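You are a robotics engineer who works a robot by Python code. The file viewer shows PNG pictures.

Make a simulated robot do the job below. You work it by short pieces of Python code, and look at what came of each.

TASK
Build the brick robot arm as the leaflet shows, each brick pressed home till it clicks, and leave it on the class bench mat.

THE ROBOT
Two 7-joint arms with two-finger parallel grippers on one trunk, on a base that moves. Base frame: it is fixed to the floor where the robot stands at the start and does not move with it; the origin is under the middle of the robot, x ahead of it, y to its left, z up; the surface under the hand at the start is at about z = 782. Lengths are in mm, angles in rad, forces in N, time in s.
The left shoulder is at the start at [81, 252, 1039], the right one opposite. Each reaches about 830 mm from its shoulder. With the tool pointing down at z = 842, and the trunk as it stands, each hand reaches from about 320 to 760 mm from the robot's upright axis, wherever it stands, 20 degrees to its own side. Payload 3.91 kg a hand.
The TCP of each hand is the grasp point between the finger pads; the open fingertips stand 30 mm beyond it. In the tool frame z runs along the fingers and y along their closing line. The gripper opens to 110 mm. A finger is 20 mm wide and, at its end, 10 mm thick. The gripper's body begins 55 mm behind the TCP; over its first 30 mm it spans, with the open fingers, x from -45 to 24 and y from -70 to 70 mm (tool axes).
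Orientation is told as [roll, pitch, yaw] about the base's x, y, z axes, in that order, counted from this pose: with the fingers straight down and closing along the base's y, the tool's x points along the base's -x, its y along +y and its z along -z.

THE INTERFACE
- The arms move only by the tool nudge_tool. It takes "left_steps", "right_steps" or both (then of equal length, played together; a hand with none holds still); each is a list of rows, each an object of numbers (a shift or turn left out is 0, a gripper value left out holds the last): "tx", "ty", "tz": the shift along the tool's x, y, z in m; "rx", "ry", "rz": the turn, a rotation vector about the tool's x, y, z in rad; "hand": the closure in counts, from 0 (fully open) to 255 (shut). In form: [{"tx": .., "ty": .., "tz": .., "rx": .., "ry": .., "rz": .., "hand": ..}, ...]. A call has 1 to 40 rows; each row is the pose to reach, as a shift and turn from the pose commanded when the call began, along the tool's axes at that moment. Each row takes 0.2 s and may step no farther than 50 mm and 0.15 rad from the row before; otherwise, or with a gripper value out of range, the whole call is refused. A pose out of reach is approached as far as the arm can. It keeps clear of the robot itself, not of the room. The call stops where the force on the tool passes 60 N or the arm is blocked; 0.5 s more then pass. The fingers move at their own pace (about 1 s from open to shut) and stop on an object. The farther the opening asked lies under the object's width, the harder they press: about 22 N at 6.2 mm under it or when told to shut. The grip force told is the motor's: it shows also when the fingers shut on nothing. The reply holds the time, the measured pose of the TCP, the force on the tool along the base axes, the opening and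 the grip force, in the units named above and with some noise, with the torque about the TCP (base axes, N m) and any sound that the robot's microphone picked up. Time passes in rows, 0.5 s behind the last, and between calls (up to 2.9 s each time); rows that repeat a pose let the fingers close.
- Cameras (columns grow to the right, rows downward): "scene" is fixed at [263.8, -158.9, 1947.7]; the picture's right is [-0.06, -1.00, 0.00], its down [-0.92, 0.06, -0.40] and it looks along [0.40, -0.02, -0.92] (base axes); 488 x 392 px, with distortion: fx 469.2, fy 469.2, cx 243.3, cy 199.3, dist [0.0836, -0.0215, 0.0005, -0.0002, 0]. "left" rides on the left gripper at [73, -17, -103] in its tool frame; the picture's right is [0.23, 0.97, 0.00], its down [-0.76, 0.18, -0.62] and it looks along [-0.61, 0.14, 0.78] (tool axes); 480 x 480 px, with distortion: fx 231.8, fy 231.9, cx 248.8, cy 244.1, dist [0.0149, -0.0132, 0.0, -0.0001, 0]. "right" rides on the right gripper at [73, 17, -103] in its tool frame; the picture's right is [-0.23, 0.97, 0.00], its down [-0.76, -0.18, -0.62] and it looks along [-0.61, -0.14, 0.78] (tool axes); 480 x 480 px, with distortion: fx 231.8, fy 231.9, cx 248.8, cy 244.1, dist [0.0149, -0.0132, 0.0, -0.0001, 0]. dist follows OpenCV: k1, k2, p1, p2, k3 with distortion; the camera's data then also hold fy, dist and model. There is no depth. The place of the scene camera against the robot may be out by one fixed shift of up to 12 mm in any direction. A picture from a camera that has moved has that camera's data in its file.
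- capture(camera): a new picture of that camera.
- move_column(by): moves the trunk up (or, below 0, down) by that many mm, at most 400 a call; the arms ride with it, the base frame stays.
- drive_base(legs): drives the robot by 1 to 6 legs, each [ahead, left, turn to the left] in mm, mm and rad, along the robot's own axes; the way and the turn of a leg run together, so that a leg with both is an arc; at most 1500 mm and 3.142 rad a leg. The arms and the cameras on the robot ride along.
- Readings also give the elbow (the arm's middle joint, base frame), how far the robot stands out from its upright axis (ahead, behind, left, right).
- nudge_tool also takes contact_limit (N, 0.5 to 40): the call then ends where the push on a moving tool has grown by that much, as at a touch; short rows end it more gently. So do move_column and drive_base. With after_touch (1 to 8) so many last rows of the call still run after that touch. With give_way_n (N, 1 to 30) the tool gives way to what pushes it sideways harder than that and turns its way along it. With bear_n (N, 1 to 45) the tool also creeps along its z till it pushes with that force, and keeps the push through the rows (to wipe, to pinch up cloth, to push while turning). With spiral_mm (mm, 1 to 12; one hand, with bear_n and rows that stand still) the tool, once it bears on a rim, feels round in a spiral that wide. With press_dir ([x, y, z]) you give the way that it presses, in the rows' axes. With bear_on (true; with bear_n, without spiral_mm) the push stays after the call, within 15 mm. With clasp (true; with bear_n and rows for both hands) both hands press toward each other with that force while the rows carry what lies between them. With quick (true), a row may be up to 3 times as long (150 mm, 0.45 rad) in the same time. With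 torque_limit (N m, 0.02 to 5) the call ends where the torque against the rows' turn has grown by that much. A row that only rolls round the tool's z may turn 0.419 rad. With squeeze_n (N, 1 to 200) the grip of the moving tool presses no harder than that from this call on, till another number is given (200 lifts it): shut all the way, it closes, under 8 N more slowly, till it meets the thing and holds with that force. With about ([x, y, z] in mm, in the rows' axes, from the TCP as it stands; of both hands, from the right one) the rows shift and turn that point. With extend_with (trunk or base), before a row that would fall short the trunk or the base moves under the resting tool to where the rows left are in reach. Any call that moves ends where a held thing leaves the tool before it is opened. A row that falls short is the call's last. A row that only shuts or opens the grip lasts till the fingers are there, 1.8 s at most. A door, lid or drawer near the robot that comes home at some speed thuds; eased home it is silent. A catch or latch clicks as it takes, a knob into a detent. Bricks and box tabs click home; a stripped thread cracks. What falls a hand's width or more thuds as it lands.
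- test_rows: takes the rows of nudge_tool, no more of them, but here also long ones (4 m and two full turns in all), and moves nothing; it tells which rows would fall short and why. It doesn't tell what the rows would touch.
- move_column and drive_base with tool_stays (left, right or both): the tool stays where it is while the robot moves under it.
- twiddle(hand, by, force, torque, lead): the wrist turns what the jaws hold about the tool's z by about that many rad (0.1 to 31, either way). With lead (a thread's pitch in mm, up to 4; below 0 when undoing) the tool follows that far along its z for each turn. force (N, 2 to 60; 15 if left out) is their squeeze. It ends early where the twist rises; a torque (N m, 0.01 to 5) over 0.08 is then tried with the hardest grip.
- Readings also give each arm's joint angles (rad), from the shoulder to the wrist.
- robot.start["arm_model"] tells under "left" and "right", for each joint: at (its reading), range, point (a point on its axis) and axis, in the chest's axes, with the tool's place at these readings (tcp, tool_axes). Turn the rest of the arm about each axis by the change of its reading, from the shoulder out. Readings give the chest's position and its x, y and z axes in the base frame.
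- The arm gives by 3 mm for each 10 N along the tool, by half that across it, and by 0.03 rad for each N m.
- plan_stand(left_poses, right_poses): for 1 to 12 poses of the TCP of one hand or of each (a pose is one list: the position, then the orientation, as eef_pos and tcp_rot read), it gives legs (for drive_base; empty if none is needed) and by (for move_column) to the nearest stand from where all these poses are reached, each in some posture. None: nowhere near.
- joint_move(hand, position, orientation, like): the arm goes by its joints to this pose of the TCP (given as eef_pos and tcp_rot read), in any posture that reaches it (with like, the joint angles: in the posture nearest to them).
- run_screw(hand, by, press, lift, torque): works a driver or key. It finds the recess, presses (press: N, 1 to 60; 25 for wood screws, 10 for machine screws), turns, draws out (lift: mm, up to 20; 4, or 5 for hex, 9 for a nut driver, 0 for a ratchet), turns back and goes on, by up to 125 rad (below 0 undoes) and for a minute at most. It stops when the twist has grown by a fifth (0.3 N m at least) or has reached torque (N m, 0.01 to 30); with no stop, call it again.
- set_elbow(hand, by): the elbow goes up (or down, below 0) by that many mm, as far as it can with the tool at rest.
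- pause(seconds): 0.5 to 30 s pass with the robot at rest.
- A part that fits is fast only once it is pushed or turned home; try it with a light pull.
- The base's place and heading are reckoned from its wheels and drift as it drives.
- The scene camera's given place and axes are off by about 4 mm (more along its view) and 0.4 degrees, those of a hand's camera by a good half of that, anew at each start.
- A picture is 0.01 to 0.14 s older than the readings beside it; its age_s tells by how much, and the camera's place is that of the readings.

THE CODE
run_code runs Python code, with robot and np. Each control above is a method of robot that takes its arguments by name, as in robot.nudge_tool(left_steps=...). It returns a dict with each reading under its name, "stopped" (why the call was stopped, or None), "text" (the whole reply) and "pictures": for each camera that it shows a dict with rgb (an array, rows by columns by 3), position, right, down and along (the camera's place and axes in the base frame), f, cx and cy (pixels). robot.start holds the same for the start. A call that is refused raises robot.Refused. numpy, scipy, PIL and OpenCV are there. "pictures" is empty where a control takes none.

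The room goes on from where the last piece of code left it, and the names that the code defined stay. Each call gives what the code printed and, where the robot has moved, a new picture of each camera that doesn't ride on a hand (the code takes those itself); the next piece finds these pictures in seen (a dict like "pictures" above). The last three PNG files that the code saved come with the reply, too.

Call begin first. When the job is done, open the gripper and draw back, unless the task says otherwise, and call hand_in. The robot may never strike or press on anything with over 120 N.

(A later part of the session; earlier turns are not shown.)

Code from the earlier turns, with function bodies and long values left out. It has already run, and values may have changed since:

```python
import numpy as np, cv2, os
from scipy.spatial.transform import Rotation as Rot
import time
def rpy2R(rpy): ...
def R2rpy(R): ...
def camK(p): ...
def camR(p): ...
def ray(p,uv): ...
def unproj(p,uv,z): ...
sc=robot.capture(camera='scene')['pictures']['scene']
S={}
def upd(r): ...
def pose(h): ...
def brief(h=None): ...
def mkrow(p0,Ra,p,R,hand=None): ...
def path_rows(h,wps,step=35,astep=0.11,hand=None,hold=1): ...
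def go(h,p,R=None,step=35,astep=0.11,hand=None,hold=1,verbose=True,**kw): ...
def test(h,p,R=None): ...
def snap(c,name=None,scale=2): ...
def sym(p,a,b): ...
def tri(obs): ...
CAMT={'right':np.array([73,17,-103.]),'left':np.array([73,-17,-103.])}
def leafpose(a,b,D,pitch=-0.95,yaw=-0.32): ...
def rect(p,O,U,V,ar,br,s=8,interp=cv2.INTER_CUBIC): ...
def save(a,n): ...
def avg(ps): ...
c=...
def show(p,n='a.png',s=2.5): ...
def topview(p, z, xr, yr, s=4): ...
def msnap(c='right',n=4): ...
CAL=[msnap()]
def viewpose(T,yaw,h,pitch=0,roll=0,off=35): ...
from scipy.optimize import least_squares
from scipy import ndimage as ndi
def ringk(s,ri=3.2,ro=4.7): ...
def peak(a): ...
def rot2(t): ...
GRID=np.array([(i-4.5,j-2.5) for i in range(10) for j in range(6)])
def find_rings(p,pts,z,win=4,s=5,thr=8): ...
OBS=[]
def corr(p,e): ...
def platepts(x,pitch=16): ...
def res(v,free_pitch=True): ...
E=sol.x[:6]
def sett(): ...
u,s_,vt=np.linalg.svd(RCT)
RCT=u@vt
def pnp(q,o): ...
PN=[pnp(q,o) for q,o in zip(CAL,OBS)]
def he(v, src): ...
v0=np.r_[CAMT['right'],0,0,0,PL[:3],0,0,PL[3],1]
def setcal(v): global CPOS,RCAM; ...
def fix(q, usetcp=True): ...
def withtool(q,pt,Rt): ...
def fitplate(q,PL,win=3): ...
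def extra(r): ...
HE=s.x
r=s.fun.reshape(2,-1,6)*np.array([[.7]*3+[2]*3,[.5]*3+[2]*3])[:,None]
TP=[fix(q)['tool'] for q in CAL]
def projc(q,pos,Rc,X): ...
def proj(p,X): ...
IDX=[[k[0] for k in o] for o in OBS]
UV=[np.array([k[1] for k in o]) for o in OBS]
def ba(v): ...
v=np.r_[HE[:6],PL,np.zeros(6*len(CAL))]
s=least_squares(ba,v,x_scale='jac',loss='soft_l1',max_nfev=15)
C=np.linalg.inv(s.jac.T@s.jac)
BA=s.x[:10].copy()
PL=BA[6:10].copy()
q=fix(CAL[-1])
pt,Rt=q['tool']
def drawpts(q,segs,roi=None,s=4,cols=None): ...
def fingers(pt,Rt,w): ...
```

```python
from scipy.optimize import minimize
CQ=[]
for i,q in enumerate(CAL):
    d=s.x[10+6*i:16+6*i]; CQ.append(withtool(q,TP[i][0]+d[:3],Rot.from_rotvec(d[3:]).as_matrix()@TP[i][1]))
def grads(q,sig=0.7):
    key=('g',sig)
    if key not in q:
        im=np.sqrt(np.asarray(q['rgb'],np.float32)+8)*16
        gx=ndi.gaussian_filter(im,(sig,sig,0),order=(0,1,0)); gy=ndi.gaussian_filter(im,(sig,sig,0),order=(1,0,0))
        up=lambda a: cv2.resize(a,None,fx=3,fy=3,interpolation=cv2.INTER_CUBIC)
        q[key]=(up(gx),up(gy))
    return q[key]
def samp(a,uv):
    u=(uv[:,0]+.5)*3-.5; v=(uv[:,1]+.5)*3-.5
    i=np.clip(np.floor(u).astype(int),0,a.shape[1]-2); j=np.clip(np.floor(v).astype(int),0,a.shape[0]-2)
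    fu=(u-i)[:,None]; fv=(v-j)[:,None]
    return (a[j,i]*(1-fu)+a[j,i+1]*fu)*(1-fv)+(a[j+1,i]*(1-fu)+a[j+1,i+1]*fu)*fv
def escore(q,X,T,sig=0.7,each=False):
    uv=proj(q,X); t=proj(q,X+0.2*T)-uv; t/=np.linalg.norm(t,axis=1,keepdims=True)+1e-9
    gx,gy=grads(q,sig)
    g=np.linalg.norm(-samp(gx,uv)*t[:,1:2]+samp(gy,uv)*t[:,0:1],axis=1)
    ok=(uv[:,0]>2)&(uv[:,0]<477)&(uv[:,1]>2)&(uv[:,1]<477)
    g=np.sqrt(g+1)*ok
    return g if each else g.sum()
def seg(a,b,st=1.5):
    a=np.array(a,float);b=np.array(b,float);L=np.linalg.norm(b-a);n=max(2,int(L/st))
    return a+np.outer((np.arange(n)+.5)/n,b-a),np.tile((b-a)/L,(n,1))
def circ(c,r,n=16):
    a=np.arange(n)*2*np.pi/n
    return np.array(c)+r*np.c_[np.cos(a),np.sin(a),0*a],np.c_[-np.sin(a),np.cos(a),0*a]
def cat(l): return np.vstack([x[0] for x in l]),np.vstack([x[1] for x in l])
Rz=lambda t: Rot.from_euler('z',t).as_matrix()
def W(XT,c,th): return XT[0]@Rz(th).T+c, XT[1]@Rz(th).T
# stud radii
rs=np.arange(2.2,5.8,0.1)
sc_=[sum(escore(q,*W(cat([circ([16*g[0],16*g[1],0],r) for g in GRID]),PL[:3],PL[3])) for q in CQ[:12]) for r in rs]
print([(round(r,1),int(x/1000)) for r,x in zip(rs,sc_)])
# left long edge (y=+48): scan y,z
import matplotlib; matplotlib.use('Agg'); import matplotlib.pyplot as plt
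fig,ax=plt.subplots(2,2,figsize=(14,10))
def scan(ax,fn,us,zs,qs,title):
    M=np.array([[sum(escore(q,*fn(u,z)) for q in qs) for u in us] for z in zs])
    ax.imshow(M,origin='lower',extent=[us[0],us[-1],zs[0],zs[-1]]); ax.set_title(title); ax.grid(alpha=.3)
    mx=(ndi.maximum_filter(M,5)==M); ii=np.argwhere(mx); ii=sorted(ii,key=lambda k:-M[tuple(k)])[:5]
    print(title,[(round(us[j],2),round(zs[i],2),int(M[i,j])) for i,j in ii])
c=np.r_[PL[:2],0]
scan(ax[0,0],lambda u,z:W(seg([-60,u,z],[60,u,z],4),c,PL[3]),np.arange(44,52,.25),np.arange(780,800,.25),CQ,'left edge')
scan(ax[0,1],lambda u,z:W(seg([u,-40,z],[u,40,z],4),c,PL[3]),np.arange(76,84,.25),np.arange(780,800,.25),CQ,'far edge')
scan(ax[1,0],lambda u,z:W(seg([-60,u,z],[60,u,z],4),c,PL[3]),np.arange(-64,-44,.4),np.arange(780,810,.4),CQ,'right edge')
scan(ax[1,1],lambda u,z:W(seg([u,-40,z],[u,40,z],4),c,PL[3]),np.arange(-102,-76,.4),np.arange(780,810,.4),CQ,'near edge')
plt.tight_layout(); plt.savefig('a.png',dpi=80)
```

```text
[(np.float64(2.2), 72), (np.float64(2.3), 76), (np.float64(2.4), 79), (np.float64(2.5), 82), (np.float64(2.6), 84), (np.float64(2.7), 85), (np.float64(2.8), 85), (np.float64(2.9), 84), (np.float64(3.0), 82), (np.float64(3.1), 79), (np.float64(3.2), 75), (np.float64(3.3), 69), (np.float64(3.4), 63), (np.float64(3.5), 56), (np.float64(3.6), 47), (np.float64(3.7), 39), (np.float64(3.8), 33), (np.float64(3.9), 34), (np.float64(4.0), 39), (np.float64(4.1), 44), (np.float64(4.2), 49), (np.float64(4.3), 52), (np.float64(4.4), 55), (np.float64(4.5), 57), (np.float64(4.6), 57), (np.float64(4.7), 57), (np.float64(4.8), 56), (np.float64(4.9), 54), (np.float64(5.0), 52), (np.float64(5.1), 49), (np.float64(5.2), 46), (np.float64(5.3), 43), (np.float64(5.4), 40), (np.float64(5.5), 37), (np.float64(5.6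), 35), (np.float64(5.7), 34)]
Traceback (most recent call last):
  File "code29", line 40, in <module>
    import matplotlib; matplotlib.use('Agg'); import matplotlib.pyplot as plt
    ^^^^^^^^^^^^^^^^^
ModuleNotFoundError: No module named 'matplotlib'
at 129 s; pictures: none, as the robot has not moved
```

```python
np.set_printoptions(legacy='1.25')
tiles=[]
def scan(fn,us,zs,qs,title):
    M=np.array([[sum(escore(q,*fn(u,z)) for q in qs) for u in us] for z in zs])
    mx=(ndi.maximum_filter(M,5)==M); ii=np.argwhere(mx); ii=sorted(ii,key=lambda k:-M[tuple(k)])[:5]
    print(title,[(round(us[j],2),round(zs[i],2),int(M[i,j])) for i,j in ii])
    tiles.append(cv2.resize(((M-M.min())/np.ptp(M)*255)[::-1].astype(np.uint8),(300,450),interpolation=cv2.INTER_NEAREST))
c=np.r_[PL[:2],0]
scan(lambda u,z:W(seg([-60,u,z],[60,u,z],4),c,PL[3]),np.arange(45,51,.25),np.arange(782,797,.25),CQ,'left edge')
scan(lambda u,z:W(seg([u,-40,z],[u,40,z],4),c,PL[3]),np.arange(77,83,.25),np.arange(782,797,.25),CQ,'far edge')
scan(lambda u,z:W(seg([-60,u,z],[60,u,z],4),c,PL[3]),np.arange(-64,-44,.5),np.arange(780,810,.5),CQ,'right edge')
scan(lambda u,z:W(seg([u,-40,z],[u,40,z],4),c,PL[3]),np.arange(-102,-76,.5),np.arange(780,810,.5),CQ,'near edge')
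save(np.hstack(tiles),'a.png')
save(topview(CQ[5],792,(715,915),(-215,-40),5),'b.png')
```

```text
left edge [(48.0, 792.0, 6548), (45.75, 785.0, 3462), (45.25, 782.75, 3404), (45.0, 796.75, 2824), (45.0, 792.0, 2818)]
far edge [(79.75, 792.0, 3040), (79.25, 782.75, 1986), (79.5, 782.0, 1986), (77.0, 788.5, 1858), (77.0, 790.0, 1857)]
right edge [(-47.5, 793.0, 8519), (-53.0, 796.0, 7266), (-58.0, 780.0, 5826), (-44.5, 804.5, 5675), (-45.5, 785.0, 3903)]
near edge [(-80.0, 792.0, 4202), (-92.0, 796.0, 3607), (-84.5, 806.5, 2491), (-91.5, 787.0, 2466), (-78.0, 784.5, 2442)]
at 129 s; pictures: a.png, b.png
```

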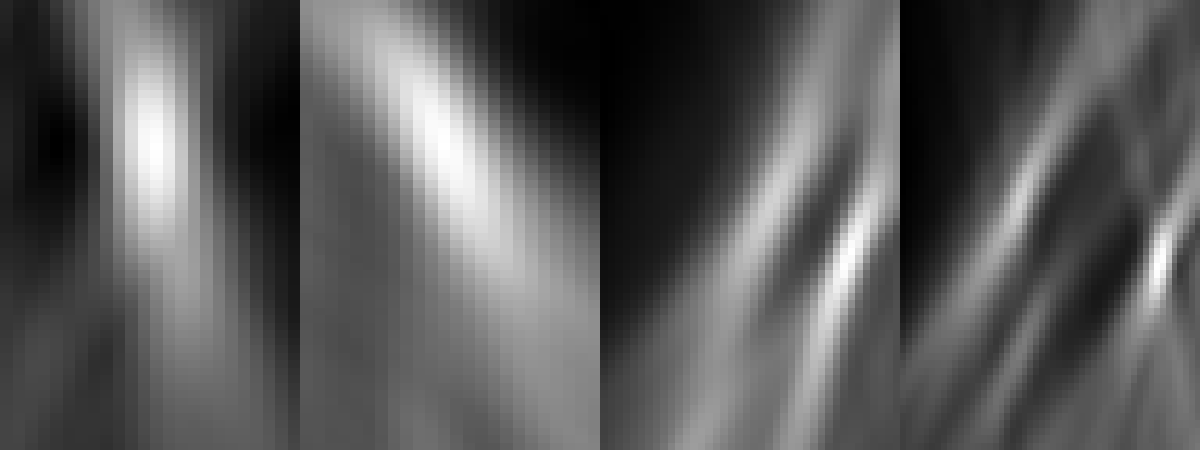

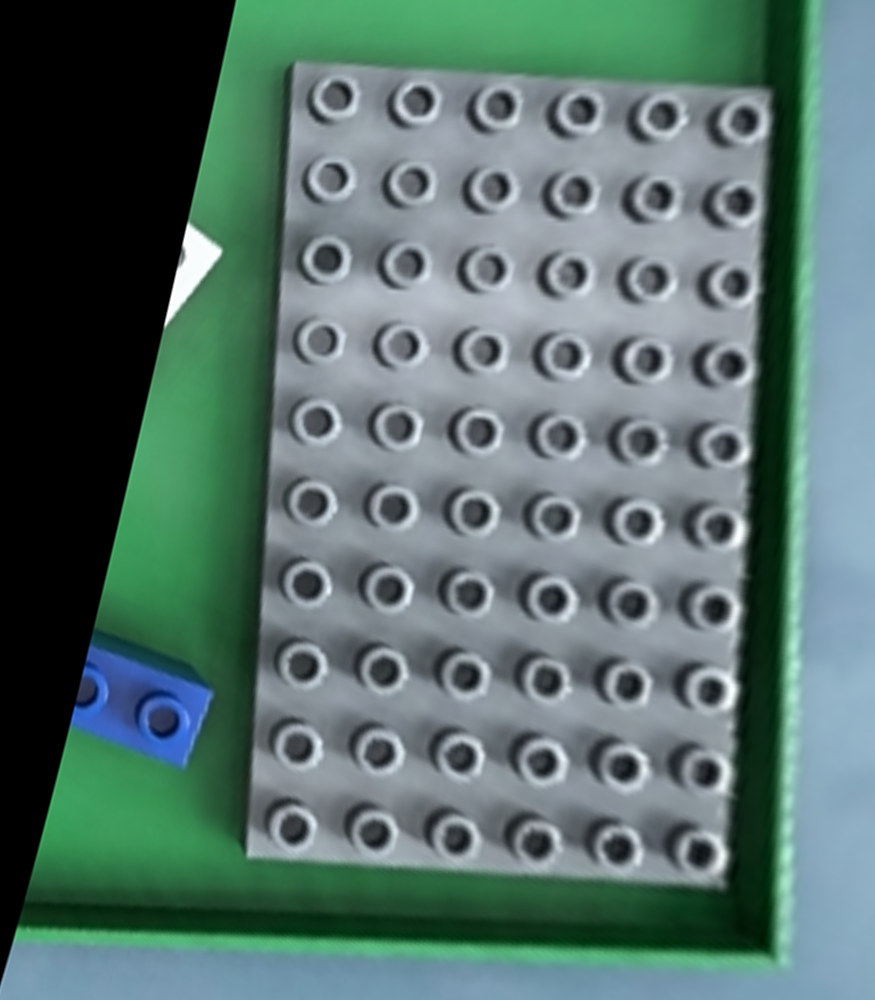

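```python
px={'red26':(214,165),'redA':(328,152),'greyA':(352,228),'greyB':(402,82),'redB':(515,108),'yellow':(663,88),'slope':(778,95),'redC':(878,95),'blue24':(880,205),'whiteA':(282,315),'red23A':(158,418),'blackA':(328,460),'blueA':(426,465),'blackB':(548,487),'whiteB':(685,430),'blueB':(696,592),'green':(138,628),'red23B':(300,655),'black22':(457,638),'orange':(566,645)}
ROUGH={}
for k,(u,v) in px.items():
    z=792 if k in('blackA','blackB','green') else 805
    ROUGH[k]=unproj(sc,[(80+(u+.5)/6-.5,95+(v+.5)/6-.5)],z)[0]; print(k,ROUGH[k])
print('plate',unproj(sc,[(80+868/6,95+512/6)],792),PL)
print('edge',unproj(sc,[(100,314),(244,307),(400,302)],782))
def reach(p,yaw,base):
    # would the right hand reach p with the base at 'base'? shift the pose into the present stand
    b=np.array(S['robot x, y, heading'][:2]); pp=np.array(p,float); pp[:2]+=b-np.array(base)
    r=robot.plan_stand(right_poses=[list(pp)+[0,0,yaw]])
    return r.get('legs')==[] and r.get('by')==0
for base in ((340,200),(365,200),(385,200)):
    print(base,[(k,[int(reach(np.r_[ROUGH[k][:2],z],0,base)) for z in(818,870)]) for k in('red26','greyB','redB','redC','green','red23A')])
```

```text
red26 [1015.073  158.29   805.   ]
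redA [1019.429  105.31   805.   ]
greyA [977.082  93.127 805.   ]
greyB [1056.847   71.196  805.   ]
redB [1039.225   17.433  805.   ]
yellow [1046.569  -53.175  805.   ]
slope [1039.438 -108.059  805.   ]
redC [1036.615 -155.92   805.   ]
blue24 [ 975.41  -153.973  805.   ]
whiteA [932.261 124.    805.   ]
red23A [881.841 177.688 805.   ]
blackA [862.783 103.882 792.   ]
blueA [850.933  57.03  805.   ]
blackB [843.111   4.118 792.   ]
whiteB [861.796 -59.794 805.   ]
blueB [780.695 -63.062 805.   ]
green [784.037 184.733 792.   ]
red23B [760.95  110.208 805.   ]
black22 [764.884  42.114 805.   ]
orange [758.607  -5.557 805.   ]
plate [[ 820.378 -141.909  792.   ]] [ 820.341 -141.636  796.153   -0.06 ]
edge [[ 484.767  175.088  782.   ]
 [ 478.245 -173.715  782.   ]
 [ 469.26  -555.187  782.   ]]
(340, 200) [('red26', [0, 0]), ('greyB', [0, 0]), ('redB', [0, 0]), ('redC', [0, 0]), ('green', [1, 1]), ('red23A', [1, 1])]
(365, 200) [('red26', [0, 0]), ('greyB', [0, 0]), ('redB', [0, 0]), ('redC', [0, 0]), ('green', [1, 1]), ('red23A', [1, 1])]
(385, 200) [('red26', [0, 0]), ('greyB', [0, 0]), ('redB', [0, 0]), ('redC', [0, 0]), ('green', [1, 1]), ('red23A', [1, 1])]
at 129 s; pictures: scene
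```

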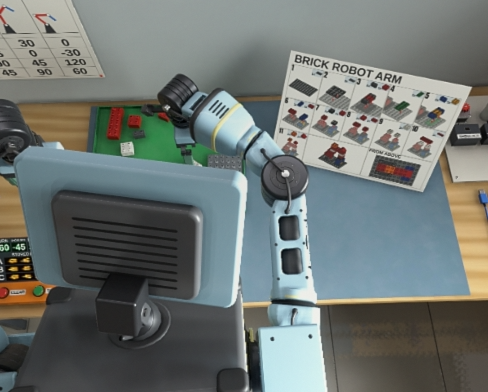

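```python
AM=robot.start['arm_model']
def fk(h,qv,pts=False):
    m=AM[h]; R=np.eye(3); t=np.zeros(3); P=[]
    for i in range(7):
        a=np.array(m['axis'][i]); a=a/np.linalg.norm(a); c=np.array(m['point'][i])
        P.append(R@c+t)
        Ri=Rot.from_rotvec(a*(qv[i]-m['at'][i])).as_matrix()
        t=t+R@(c-Ri@c); R=R@Ri
    p=R@np.array(m['tcp'])+t; Rt=R@np.array(m['tool_axes']).T
    return (p,Rt,np.array(P)) if pts else (p,Rt)
def chest(): return np.array(S['chest position']),np.array(S['chest axes']).T
cp,cR=chest(); p,R,P=fk('right',S['right_joint angles'],True); print(cp+cR@p,S['right_eef_pos'],R2rpy(cR@R),S['right_tcp_rot']); print(P@cR.T+cp,S['right_elbow'])
b=np.array(S['robot x, y, heading'][:2]); print(b)
for dy in(-400,-250,-100,0,50):
    for z in (818,870):
        for yaw in (0,):
            rows=path_rows('right',[([b[0]+500,b[1]+dy,z],rpy2R([0,0,yaw]))],step=400,astep=2,hold=0)
            p0,Ra=pose('right')
            xs=list(range(520,800,10))
            rows+=[mkrow(p0,Ra,[b[0]+x,b[1]+dy,z],rpy2R([0,0,yaw])) for x in xs]
            t=robot.test_rows(right_steps=rows)['text']
            import re
            m=re.search(r'\(row (\d+): ([^;]*);',t)
            print(dy,z,yaw, (xs[int(m.group(1))-1-(len(rows)-len(xs))],m.group(2)) if m else t[:50])
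```

```text
[891.249 -56.118 897.28 ] [890.8, -56.8, 895.8] [-0.001  0.001 -1.567] [0.001, 0.002, -1.568]
[[ 335.104 -179.314 1048.982]
 [ 335.468 -249.314 1048.982]
 [ 433.831 -264.05  1057.946]
 [ 667.812 -269.039 1077.917]
 [ 754.67  -214.278 1082.839]
 [ 891.379  -56.39  1087.328]
 [ 891.337  -56.321 1032.3  ]] [667.8, -270.5, 1077.9]
[253.1   1.2]
-400 818 0 (690, 'joint 7 at its end (1 is at the shoulder)')
-400 870 0 (690, 'joint 7 at its end (1 is at the shoulder)')
-250 818 0 (730, 'joint 7 at its end (1 is at the shoulder)')
-250 870 0 (730, 'joint 7 at its end (1 is at the shoulder)')
-100 818 0 (720, 'the arm is stretched')
-100 870 0 (720, 'the arm is stretched')
0 818 0 (680, 'the arm is stretched')
0 870 0 (680, 'the arm is stretched')
50 818 0 (650, "the arm would meet the robot's body")
50 870 0 (650, "the arm would meet the robot's body")
at 129 s; pictures: scene
```

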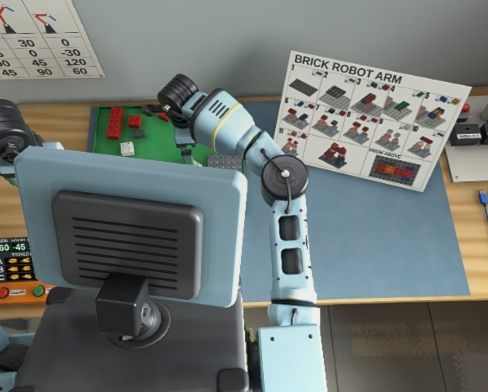

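```python
go('right',[700,-230,950],rpy2R([0,0,0]))
for p in ([660,290,1180],[680,280,1160],[700,270,1160]):
    t=test('left',p,rpy2R([0,0,0.3])); print(p,t[:200])
    if 'every' in t: go('left',p,rpy2R([0,0,0.3])); break
print(S['left_elbow'],S['stands out'])
r=upd(robot.drive_base(legs=[[0,200,0],[80,0,0]]))
print(r['text'])
```

```text
right pos [ 699.5 -227.9  951.3] rot [-0.002 -0.002  0.   ] F [ 0.6 -0.6 -0.7] w 109.8 g 0.0 t 132.7 stop None
[660, 290, 1180] left hand would fall short: row 4 (row 4: joint 1, 6 at its end (1 is at the shoulder); short by 12.0 mm and 0.017 rad; another posture of the arm reaches the last pose; with extend_with the robot loo
[680, 280, 1160] every row is in reach
left pos [ 679.   278.6 1161.4] rot [ 0.001 -0.004  0.3  ] F [0.1 0.  1.4] w 110.1 g 0.1 t 134.1 stop None
[512.9, 491.6, 1203.7] [492.0, 314.0, 555.0, 567.0]
clock: 137.6
left_eef_pos: [758.8, 487.4, 1159.8]
left_tcp_rot: [0.001, -0.004, 0.299]
left_contact_force: [-0.1, 0.1, -0.5]
left_moment: [-0.02, 0.02, 0.02]
left_width: 110.1
left_gripper_force: 0.1
left_joint angles: [2.876, 0.871, -1.576, 1.731, -0.984, 2.014, -1.852]
left_elbow: [589.4, 700.2, 1205.5]
right_eef_pos: [779.6, -19.0, 951.5]
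right_tcp_rot: [-0.003, 0.004, -0.002]
right_contact_force: [-0.5, 0.0, 1.5]
right_moment: [-0.01, 0.01, -0.03]
right_width: 109.8
right_gripper_force: 0.1
right_joint angles: [2.34, 0.929, -1.492, 2.077, -1.354, 1.719, -1.967]
right_elbow: [636.8, -286.4, 1088.2]
trunk travel left (down, up): [-308.0, 207.0]
robot x, y, heading: [334.5, 210.3, 0.003]
stands out: [493.0, 314.0, 555.0, 566.0]
chest position: [398.3, 212.7, 1057.2]
chest axes: [[0.8364, 0.0036, -0.5481], [-0.0042, 1.0, 0.0], [0.5481, 0.0023, 0.8364]]
at 138 s; pictures: scene
```

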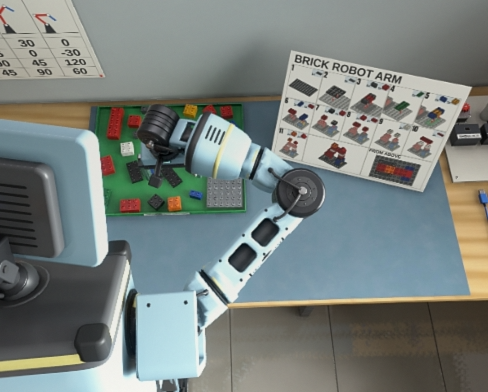

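```python
r=upd(robot.drive_base(legs=[[42,-15,0]])); extra(r); print(S['robot x, y, heading'],S['stopped']); brief()
SUR=[]
for p,yaw,pi in (([850,110,930],0,0),([980,110,925],0,-0.15),([990,-70,925],0,-0.15),([830,-70,925],0,0)):
    R=rpy2R([0,pi,yaw]); t=test('right',p,R)
    if 'every' not in t: print(p,t[:200]); continue
    go('right',p,R,hold=3); print(S['right_elbow'])
    SUR.append(fix(msnap(n=2)))
x,o=fitplate(SUR[-1],PL,win=6); print(len(o),x,PL)
ims=[topview(q,805,(700,1120),(-220,250),1.5) for q in SUR]
save(np.vstack([np.hstack(ims[1:3]),np.hstack([ims[0],ims[3]])]),'a.png')
```

```text
[373.3, 199.6, 0.007] None
left pos [ 798.5  475.9 1161.1] rot [ 0.002 -0.002  0.302] F [-0.6  0.6 -0.3] w 110.1 g 0.1 t 139.0 stop None
right pos [821.6 -32.5 951.4] rot [-0.003  0.004  0.   ] F [0.1 0.1 0.8] w 109.8 g 0.0 t 139.0 stop None
right pos [849.6 112.  930.5] rot [-0.003  0.004  0.   ] F [-0.5  0.6  0.2] w 109.8 g 0.1 t 140.8 stop None
[764.7, -181.3, 1088.4]
right pos [979.3 108.1 927.1] rot [ 0.002 -0.153 -0.001] F [-0.2 -0.9  0.4] w 109.8 g 0.0 t 142.6 stop None
[774.6, -144.2, 1093.0]
right pos [988.3 -69.2 922.7] rot [ 0.002 -0.153 -0.001] F [-0.1 -0.7 -0.8] w 109.8 g 0.1 t 144.6 stop None
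[718.0, -260.9, 1079.5]
right pos [831.1 -69.3 928.3] rot [ 0.003 -0.001  0.002] F [ 1.2 -0.3 -1.2] w 109.8 g 0.1 t 146.3 stop None
[654.4, -320.1, 1078.7]
60 [ 822.568 -137.461  797.822   -0.058] [ 820.341 -141.636  796.153   -0.06 ]
at 146 s; pictures: scene, a.png
```

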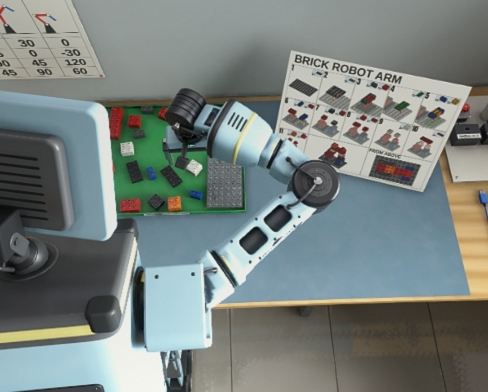

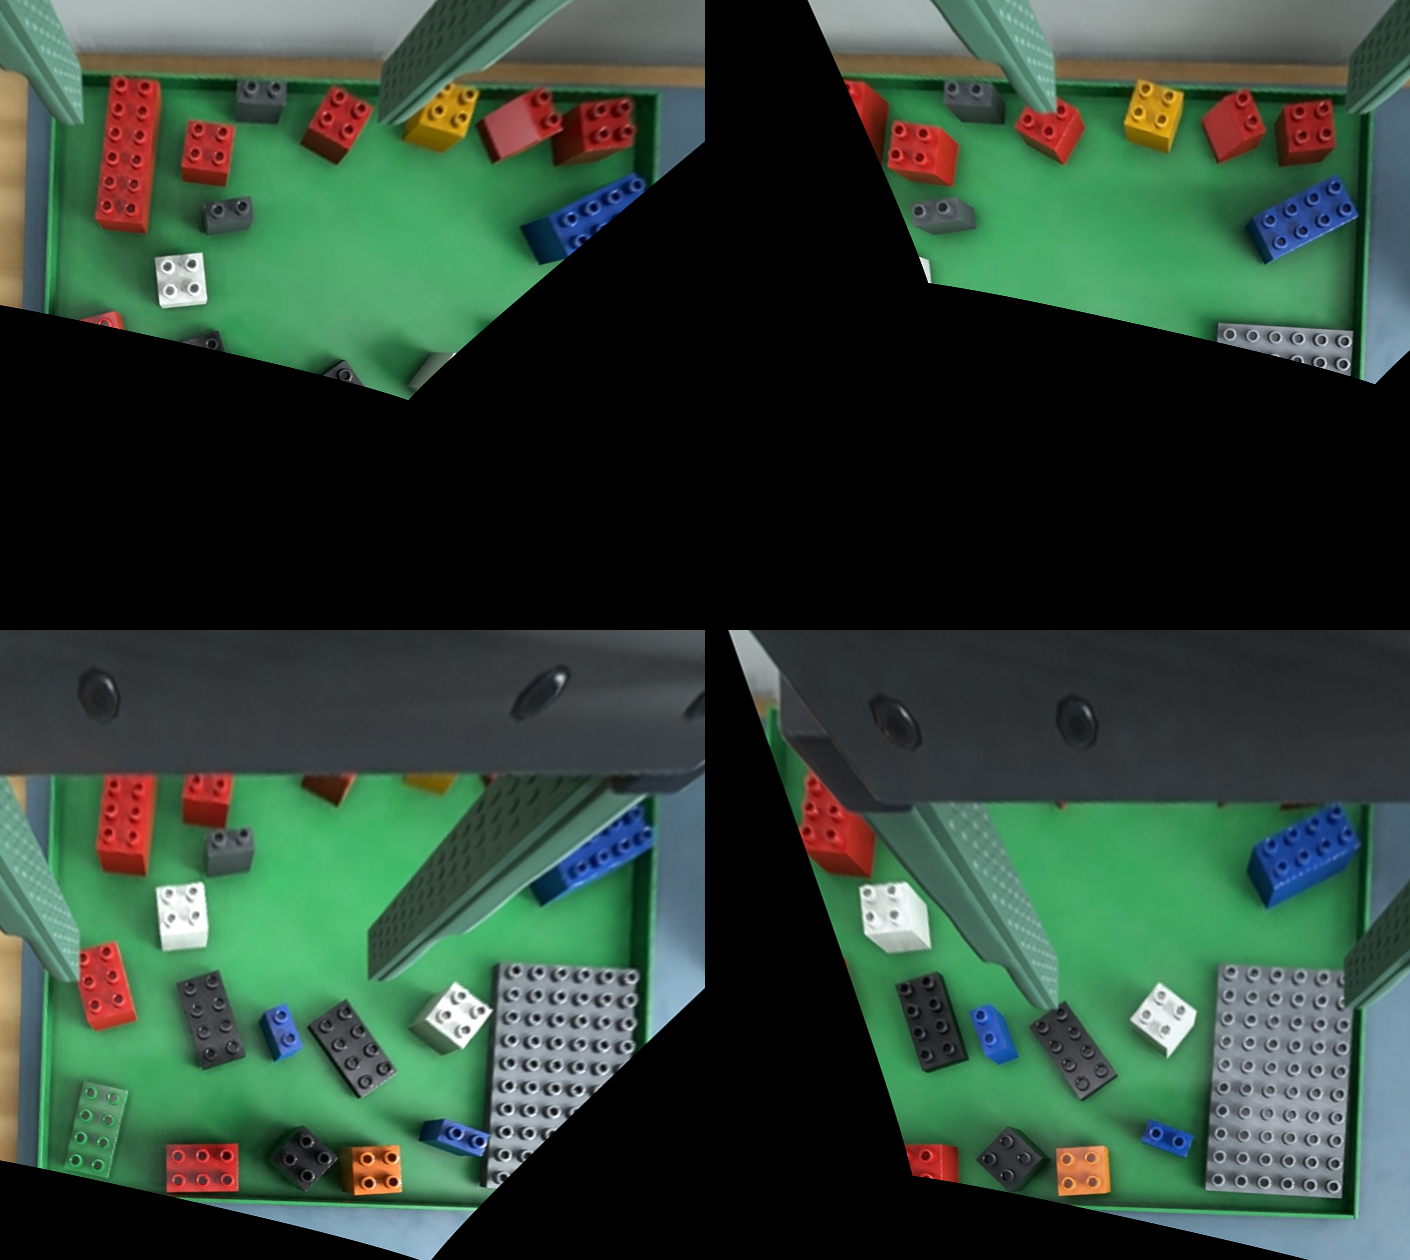

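```python
HS=4.2
DIM={'red26':(6,2,19.2),'redA':(2,2,19.2),'greyA':(2,1,19.2),'greyB':(2,1,19.2),'redB':(2,2,19.2),'yellow':(2,2,19.2),'slope':(2,2,19.2),'redC':(2,2,19.2),'blue24':(4,2,19.2),'whiteA':(2,2,19.2),'red23A':(3,2,19.2),'blackA':(4,2,6.4),'blueA':(2,1,19.2),'blackB':(4,2,6.4),'whiteB':(2,2,19.2),'blueB':(2,1,19.2),'green':(4,2,6.4),'red23B':(3,2,19.2),'black22':(2,2,19.2),'orange':(2,2,19.2),'base':(10,6,6.4)}
def studs(name):
    nl,nw,H=DIM[name]
    P=np.array([(16*(i-(nl-1)/2),16*(j-(nw-1)/2),HS) for i in range(nl) for j in range(nw)])
    if name=='slope': P=P[P[:,0]<0]
    return P
def bsegs(name,cam=None):
    # local frame: origin = middle of the top face; cam = camera place in that frame
    nl,nw,H=DIM[name]; a=8*nl-.1; b=8*nw-.1
    C=[(a,b),(-a,b),(-a,-b),(a,-b)]
    vis=[cam is None or x for x in ((cam[1]>b,cam[0]<-a,cam[1]<-b,cam[0]>a) if cam is not None else [1]*4)]
    L=[]
    zt=[0,0,0,0]
    if name=='slope':
        zt=[-15.8,0,0,-15.8]
        L+=[((-a,b,0),(0,b,0)),((-a,-b,0),(0,-b,0)),((-a,b,0),(-a,-b,0)),((0,b,0),(0,-b,0)),((0,b,0),(a,b,zt[0])),((0,-b,0),(a,-b,zt[0])),((a,b,zt[0]),(a,-b,zt[0]))]
    for k in range(4):
        p,q=C[k],C[(k+1)%4]
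        if name!='slope': L.append(((*p,0),(*q,0)))
        if vis[k]: L.append(((*p,-H),(*q,-H)))
        if vis[k] or vis[k-1]: L.append(((*p,zt[k]),(*p,-H)))
    return L
def bmodel(name,cam,rings=True):
    l=[seg(a,b) for a,b in bsegs(name,cam)]
    if rings: l+=[circ(c,r,12) for c in studs(name) for r in(2.85,4.65)]
    return cat(l)
def occl_box(X,cam,c,R,lo,hi):
    # True where the line from X to cam crosses the box (frame c,R)
    o=(X-c)@R; d=(cam-X)@R
    with np.errstate(divide='ignore',invalid='ignore'):
        t1=(np.array(lo)-o)/d; t2=(np.array(hi)-o)/d
    tn=np.minimum(t1,t2).max(1); tf=np.maximum(t1,t2).min(1)
    return (tf>np.maximum(tn,0.004))&(tn<1)
def hand_occl(q,X,m=1.0):
    pt,Rt=q['tool']; w=q['w']; cam=q['position']; o=np.zeros(len(X),bool)
    for sg in(-1,1):
        for (y0,y1,z0,z1) in((w/2,w/2+10+m,-60,30+m),(w/2,w/2+20,-60,3)):
            ys=sorted([sg*y0,sg*y1]); o|=occl_box(X,cam,pt,Rt,(-10-m,ys[0],z0),(10+m,ys[1],z1))
    o|=occl_box(X,cam,pt,Rt,(-45,-80,-90),(26,80,-52))
    return o
def fitbrick(qs,name,x0,rng=4,arng=0.12,freez=False,occ=(),rings=True):
    x0=np.array(x0,float)
    def models(x):
        Ms=[]
        for q in qs:
            cam=Rz(x[3]).T@(q['position']-x[:3]); M=bmodel(name,cam,rings); X,T=W(M,x[:3],x[3])
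            ok=~hand_occl(q,X,2); uv=proj(q,X); ok&=(uv[:,0]>4)&(uv[:,0]<475)&(uv[:,1]>4)&(((X-q['position'])@q['along'])>20)
            for b in occ: ok&=~occl_box(X,q['position'],*b)
            Ms.append((M[0][ok],M[1][ok]))
        return Ms
    def f(x,Ms,sig): return sum(escore(q,*W(M,x[:3],x[3]),sig) for q,M in zip(qs,Ms) if len(M[0]))
    Ms=models(x0); x=x0
    if rng>0:
        st=1.0; best=-1
        for da in np.arange(-arng,arng+1e-6,0.05) if arng>0 else [0]:
            g=np.array([(a,b,0) for a in np.arange(-rng,rng+.01,st) for b in np.arange(-rng,rng+.01,st)]); tot=np.zeros(len(g))
            for q,M in zip(qs,Ms):
                if len(M[0])==0: continue
                X,T=W((M[0][::2],M[1][::2]),x0[:3],x0[3]+da)
                tot+=escore(q,(X[None]+g[:,None]).reshape(-1,3),np.tile(T,(len(g),1)),1.0,True).reshape(len(g),-1).sum(1)
            if tot.max()>best: best=tot.max(); x=x0+np.r_[g[tot.argmax()],da]
    Ms=models(x); n=sum(len(M[0]) for M in Ms)
    idx=[0,1,2,3] if freez else [0,1,3]; scl=np.array([1,1,1,0.04])[idx]
    def g(v):
        y=x.copy(); y[idx]+=v*scl; return y
    r=minimize(lambda v:-f(g(v),Ms,0.7),np.zeros(len(idx)),method='Nelder-Mead',options=dict(initial_simplex=np.vstack([np.zeros(len(idx)),0.5*np.eye(len(idx))]),xatol=0.02,fatol=0.02))
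    return g(r.x),-r.fun/max(n,1),n
def blines(name,c,R,cam=None):
    cl=None if cam is None else R.T@(cam-c)
    out=[np.array(sg)@R.T+c for sg in bsegs(name,cl)]
    a=np.linspace(0,2*np.pi,20)
    out+=[(s_+4.65*np.c_[np.cos(a),np.sin(a),0*a])@R.T+c for s_ in studs(name)]
    return out
ZF=786.5
YAW0={'red26':-0.05,'redA':-0.05,'greyA':1.65,'greyB':1.53,'redB':-0.55,'yellow':-0.2,'slope':2.05,'redC':0.1,'blue24':2.05,'whiteA':0.08,'red23A':0.22,'blackA':0.23,'blueA':0.3,'blackB':0.55,'whiteB':0.9,'blueB':1.2,'green':-0.22,'red23B':1.57,'black22':0.7,'orange':0.04}
BR={}
t0=time.time()
for k in YAW0:
    x0=np.r_[ROUGH[k][:2]+[2,4],ZF+DIM[k][2],YAW0[k]]
    x,sc_,n=fitbrick(SUR,k,x0,rng=7,arng=0.15)
    x,sc_,n=fitbrick(SUR,k,x,rng=0,freez=True)
    BR[k]=x; print(k,x,round(sc_,2),n)
print(time.time()-t0)
for nm,q in zip('ab',SUR[1:4:2]):
    save(drawpts(q,[l for k in BR for l in blines(k,BR[k][:3],Rz(BR[k][3]),q['position'])],s=3),nm+'.png')
q=SUR[2];save(drawpts(q,[l for k in BR for l in blines(k,BR[k][:3],Rz(BR[k][3]),q['position'])],s=3),'c.png')
```

```text
red26 [1020.01   165.349  805.408   -0.116] 5.21 822
redA [1022.507  111.215  804.72    -0.144] 5.42 488
greyA [979.547  97.05  804.699   1.706] 4.09 519
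greyB [1058.843   75.474  804.65     1.51 ] 4.53 354
redB [1041.515   22.985  805.58    -0.527] 5.53 406
yellow [1047.97   -48.983  805.339   -0.312] 5.86 429
slope [1042.019 -103.636  805.099    1.946] 5.34 434
redC [1036.08  -152.979  805.737    0.106] 5.3 516
blue24 [ 975.863 -150.112  805.625    2.038] 5.26 1025
whiteA [934.373 129.401 805.403   0.1  ] 6.39 666
red23A [885.772 182.064 805.683   0.262] 4.08 532
blackA [865.337 108.599 793.092   0.308] 4.34 947
blueA [853.802  61.137 805.873   0.366] 4.91 366
blackB [845.028   8.245 793.037   0.623] 5.21 756
whiteB [863.041 -55.263 805.598   0.903] 6.0 555
blueB [781.782 -58.117 805.685   1.227] 3.89 583
green [787.896 189.689 792.213  -0.223] 3.64 514
red23B [761.614 115.46  806.001   1.581] 4.72 431
black22 [767.685  47.366 805.857   0.815] 4.06 604
orange [760.003  -0.653 805.575   0.054] 4.93 614
24.494009494781494
code28:28: RuntimeWarning: invalid value encountered in cast
  cv2.polylines(im,[np.round(uv*16).astype(np.int32)],False,cols[k] if cols else (255,0,255),1,cv2.LINE_AA,4)
at 146 s; pictures: a.png, b.png, c.png
```

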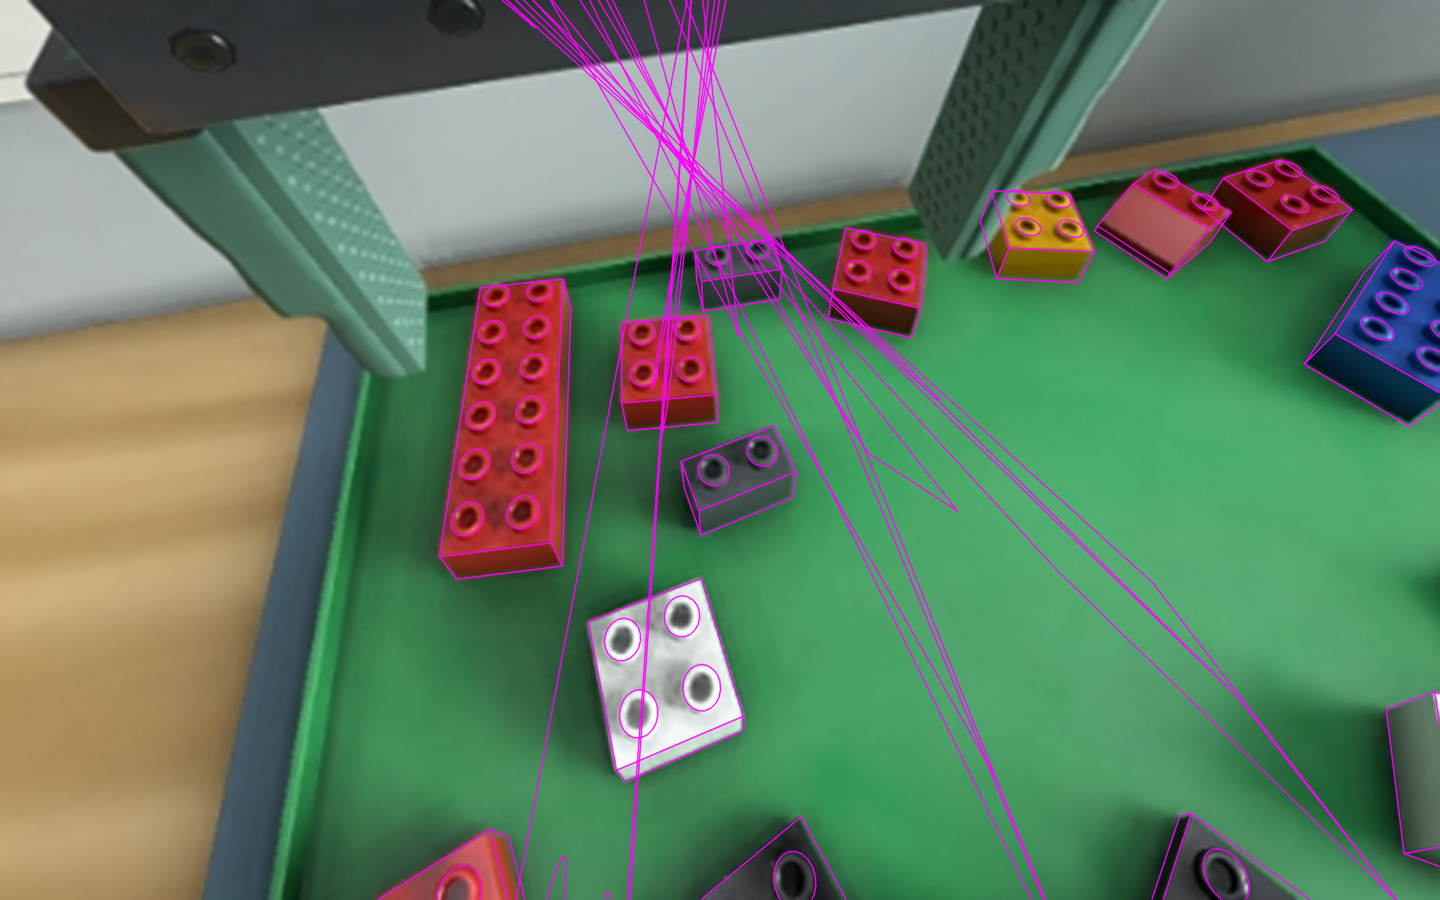

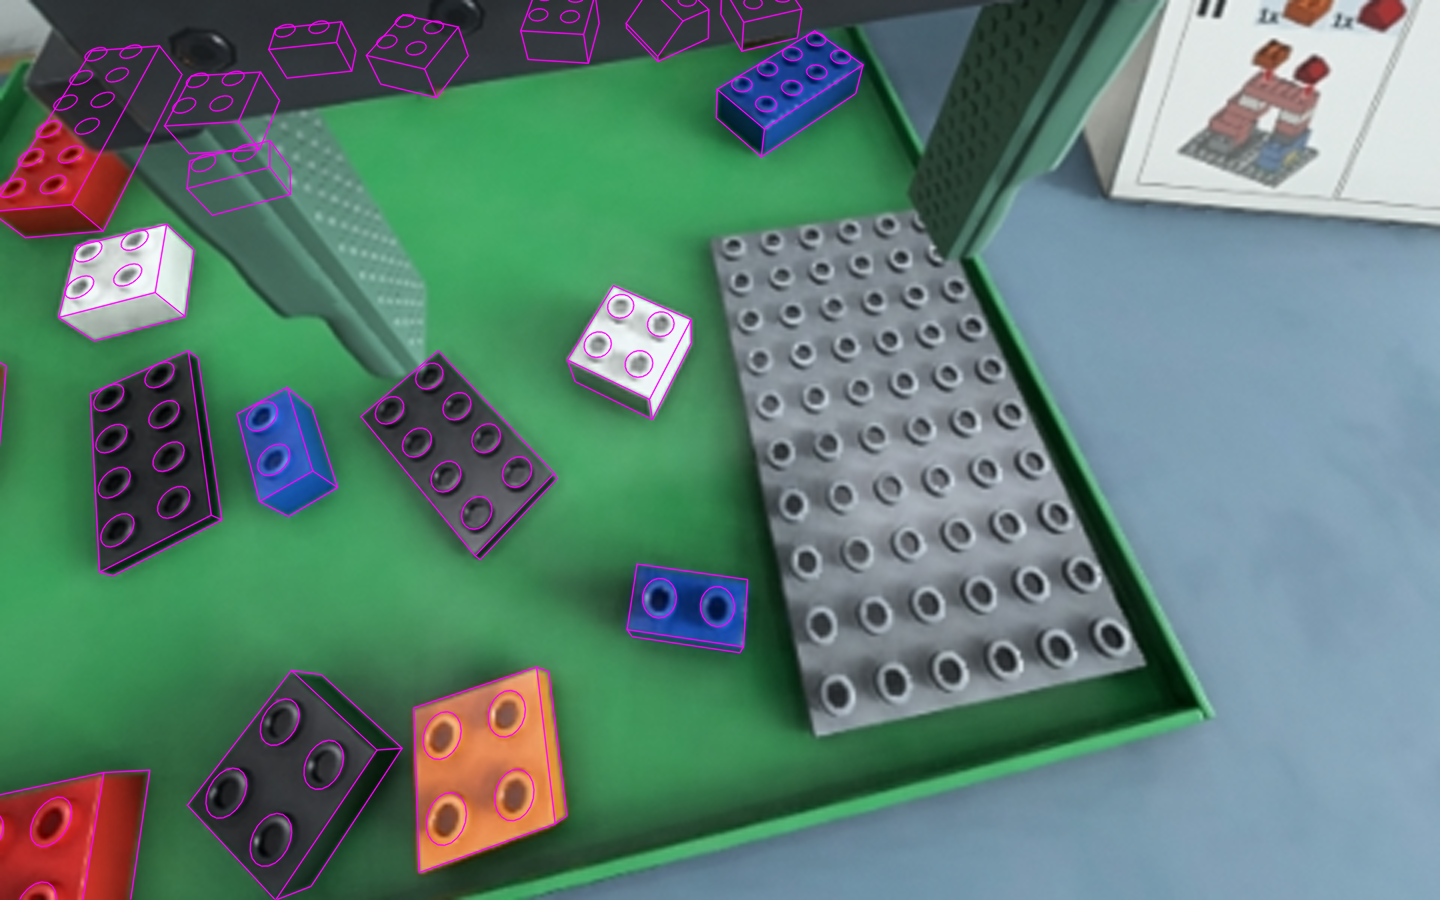

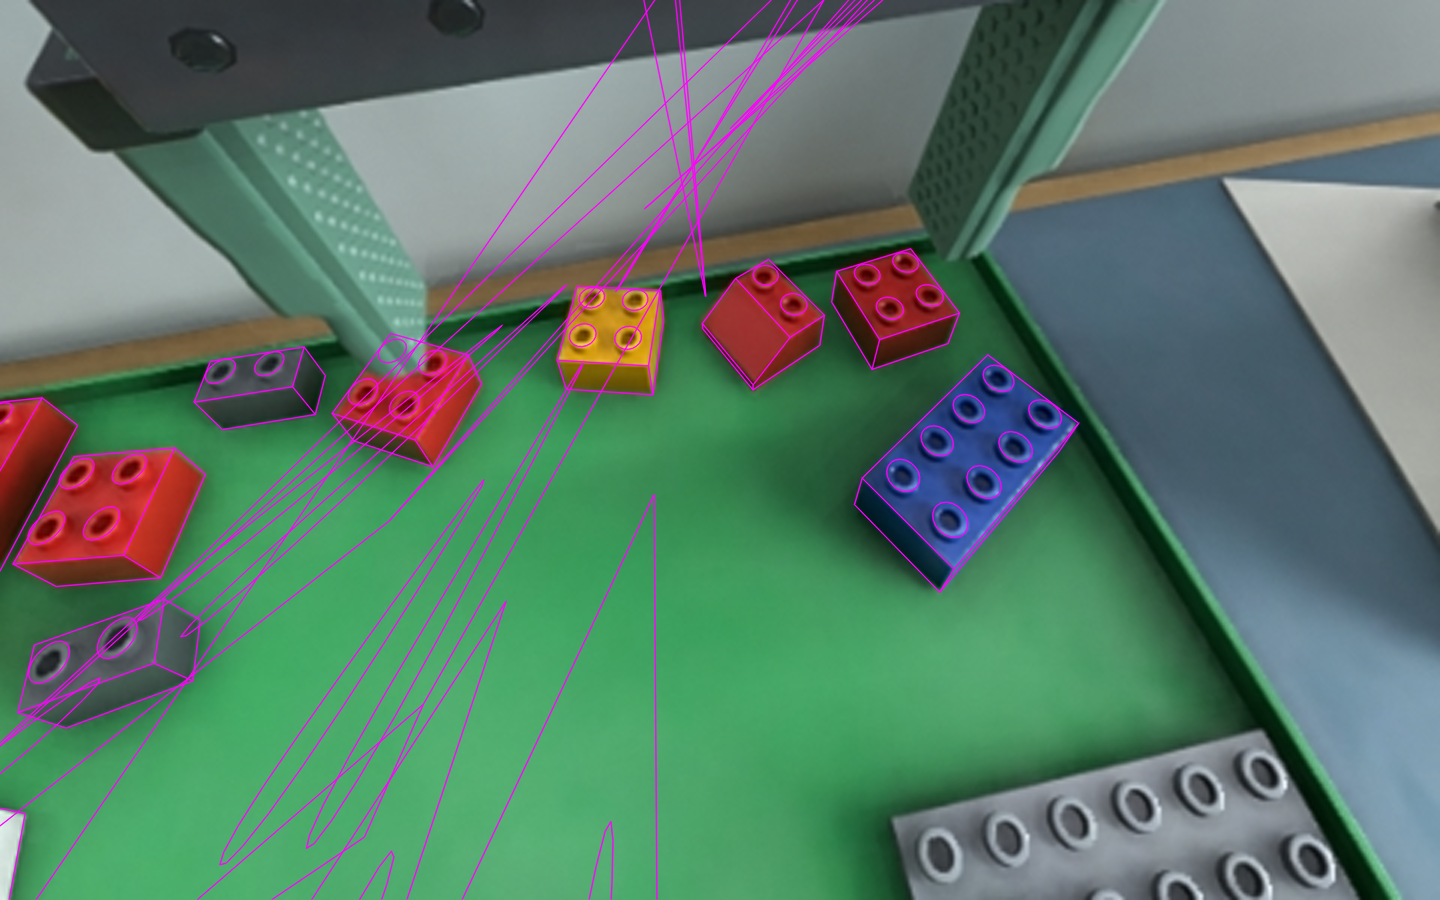

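```python
def projc(q,pos,Rc,X):
    c=(X-pos)@Rc.T; z=np.maximum(c[:,2],1e-3); x=c[:,0]/z; y=c[:,1]/z; r2=np.minimum(x*x+y*y,2.6); k=q['dist']; f=1+k[0]*r2+k[1]*r2*r2
    return np.clip(np.c_[(x*f+2*k[2]*x*y*(r2<2.6)+k[3]*(r2+2*x*x)*(r2<2.6))*q['f']+q['cx'],(y*f+k[2]*(r2+2*y*y)*(r2<2.6)+2*k[3]*x*y*(r2<2.6))*q['fy']+q['cy']],-3000,3000)
def pix(u,v,s=3,roi=(0,480,0,300)): # from flipped overlay picture to raw pixel
    return (roi[1]-(u+.5)/s-.5, roi[3]-(v+.5)/s-.5)
print('far right corner',tri([(SUR[1],pix(1313,148)),(SUR[2],pix(968,231))]),unproj(SUR[1],[pix(1313,148)],797))
print('near right corner',unproj(SUR[3],[pix(1212,714),pix(480,893),pix(862,30)],797))
print('left wall',unproj(SUR[1],[pix(272,895),pix(360,385)],797),'far wall',unproj(SUR[1],[pix(430,291),pix(850,212)],797))
print('room wall',unproj(SUR[1],[pix(0,341),pix(600,240),pix(1430,100)],782),unproj(SUR[2],[pix(0,362),pix(1430,112)],782))
PL=np.r_[np.mean([fitplate(q,np.array([822.5,-137.5,797,-0.058]),win=4)[0] for q in (SUR[3],SUR[0])],0)]; print(PL)
BR['base']=np.r_[PL[:2],PL[2]-HS,PL[3]]
```

```text
far right corner [1062.63  -198.296  797.431] [[1063.104 -199.007  797.   ]]
near right corner [[ 727.261 -188.926  797.   ]
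 [ 736.006    2.685  797.   ]
 [1008.608 -199.893  797.   ]]
left wall [[ 912.913  223.656  797.   ]
 [1042.589  219.712  797.   ]] far wall [[1079.683  197.374  797.   ]
 [1078.285   19.527  797.   ]]
room wall [[1110.379  377.04   782.   ]
 [1103.128  127.814  782.   ]
 [1090.635 -309.553  782.   ]] [[1105.93   190.181  782.   ]
 [1089.219 -471.219  782.   ]]
[ 823.199 -138.034  797.615   -0.058]
at 146 s; pictures: none, as the robot has not moved
```

```python
def cnt(w): return float(np.clip(255*(1-w/110),0,255))
def rel(h,d,n=1,rot=(0,0,0),hand=None,hold=0,verbose=True,**kw):
    # shift d (base axes, mm) and turn rot (base rotvec) in n rows from the commanded pose
    _,R=pose(h); t=R.T@np.array(d,float)/1000; rv=R.T@np.array(rot,float); rows=[]
    for i in range(1,n+1):
        r=dict(zip(('tx','ty','tz','rx','ry','rz'),map(float,np.r_[t,rv]*i/n)))
        if hand is not None: r['hand']=hand
        rows.append(r)
    rows+=[dict(rows[-1]) for _ in range(hold)]
    r=upd(robot.nudge_tool(**{h+'_steps':rows},**kw))
    if verbose: brief(h)
    extra(r); return r
def grip(w,hold=1,**kw): return rel('right',[0,0,0],hand=cnt(w),hold=hold,**kw)
Rp=rpy2R([0,0,PL[3]])
go('right',[PL[0],PL[1],880],Rp,hand=255,hold=3)
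go('right',[PL[0],PL[1],PL[2]+30+7],Rp,step=20,hold=2)
q=fix(msnap(n=2)); print(fitplate(q,PL)[0],q['tool'][0])
r=rel('right',[0,0,-11],n=14,contact_limit=3)
print(r['text'])
sett(); brief('right')
q2=fix(msnap(n=2)); print(fitplate(q2,PL)[0],q2['tool'][0])
save(drawpts(q2,fingers(*q2['tool'],S['right_width']),(100,400,50,300),4),'a.png')
```

```text
right pos [ 826.5 -141.1  879.1] rot [-0.002  0.003 -0.06 ] F [-0.8 -0.1  0.4] w 0.1 g 17.4 t 147.9 stop None
right pos [ 822.1 -137.9  834.5] rot [-0.001  0.003 -0.061] F [ 0.3 -0.2  0.8] w 0.1 g 17.6 t 149.0 stop None
[ 822.904 -138.443  797.417   -0.056] [ 821.172 -137.644  834.901]
right pos [ 821.1 -137.4  824.8] rot [-0.001  0.003 -0.061] F [-0.5  0.1  0.9] w 0.1 g 17.5 t 151.9 stop stopped in row 12 (right hand): the force on the tool changed by as much as was asked; the commanded pose now lies on the row's line, as far along as the tool got
   >> stopped in row 12 (right hand): the force on the tool changed by as much as was asked; the commanded pose now lies on the row's line, as far along as the tool got
clock: 151.9
left_eef_pos: [800.6, 475.3, 1161.5]
left_tcp_rot: [0.002, -0.002, 0.302]
left_contact_force: [0.4, -0.2, 0.0]
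left_moment: [-0.01, -0.01, -0.02]
left_width: 110.1
left_gripper_force: 0.1
left_joint angles: [2.854, 0.881, -1.583, 1.756, -0.995, 1.995, -1.85]
left_elbow: [627.2, 688.5, 1209.0]
right_eef_pos: [821.1, -137.4, 824.8]
right_tcp_rot: [-0.001, 0.003, -0.061]
right_contact_force: [-0.5, 0.1, 0.9]
right_moment: [0.04, -0.04, -0.02]
right_width: 0.1
right_gripper_force: 17.5
right_joint angles: [2.054, 1.211, -1.6, 2.077, -1.649, 1.492, -2.204]
right_elbow: [603.2, -354.5, 1043.3]
right joints allow a turn about the tool's z of: [5.061, -0.698]
trunk travel left (down, up): [-318.0, 196.0]
robot x, y, heading: [373.5, 199.5, 0.007]
stands out: [495.0, 313.0, 558.0, 621.0]
chest position: [438.1, 199.1, 1066.8]
chest axes: [[0.8423, 0.0059, -0.539], [-0.0071, 1.0, 0.0], [0.539, 0.0038, 0.8423]]
stopped in row 12 (right hand): the force on the tool changed by as much as was asked; the commanded pose now lies on the row's line, as far along as the tool got
right pos [ 821.6 -136.3  826.1] rot [-0.001  0.003 -0.061] F [-1.1 -0.6 -0.8] w 0.1 g 17.8 t 152.4 stop None
[ 822.662 -137.282  797.657   -0.056] [ 821.003 -136.701  826.062]
at 152 s; pictures: scene, a.png
```

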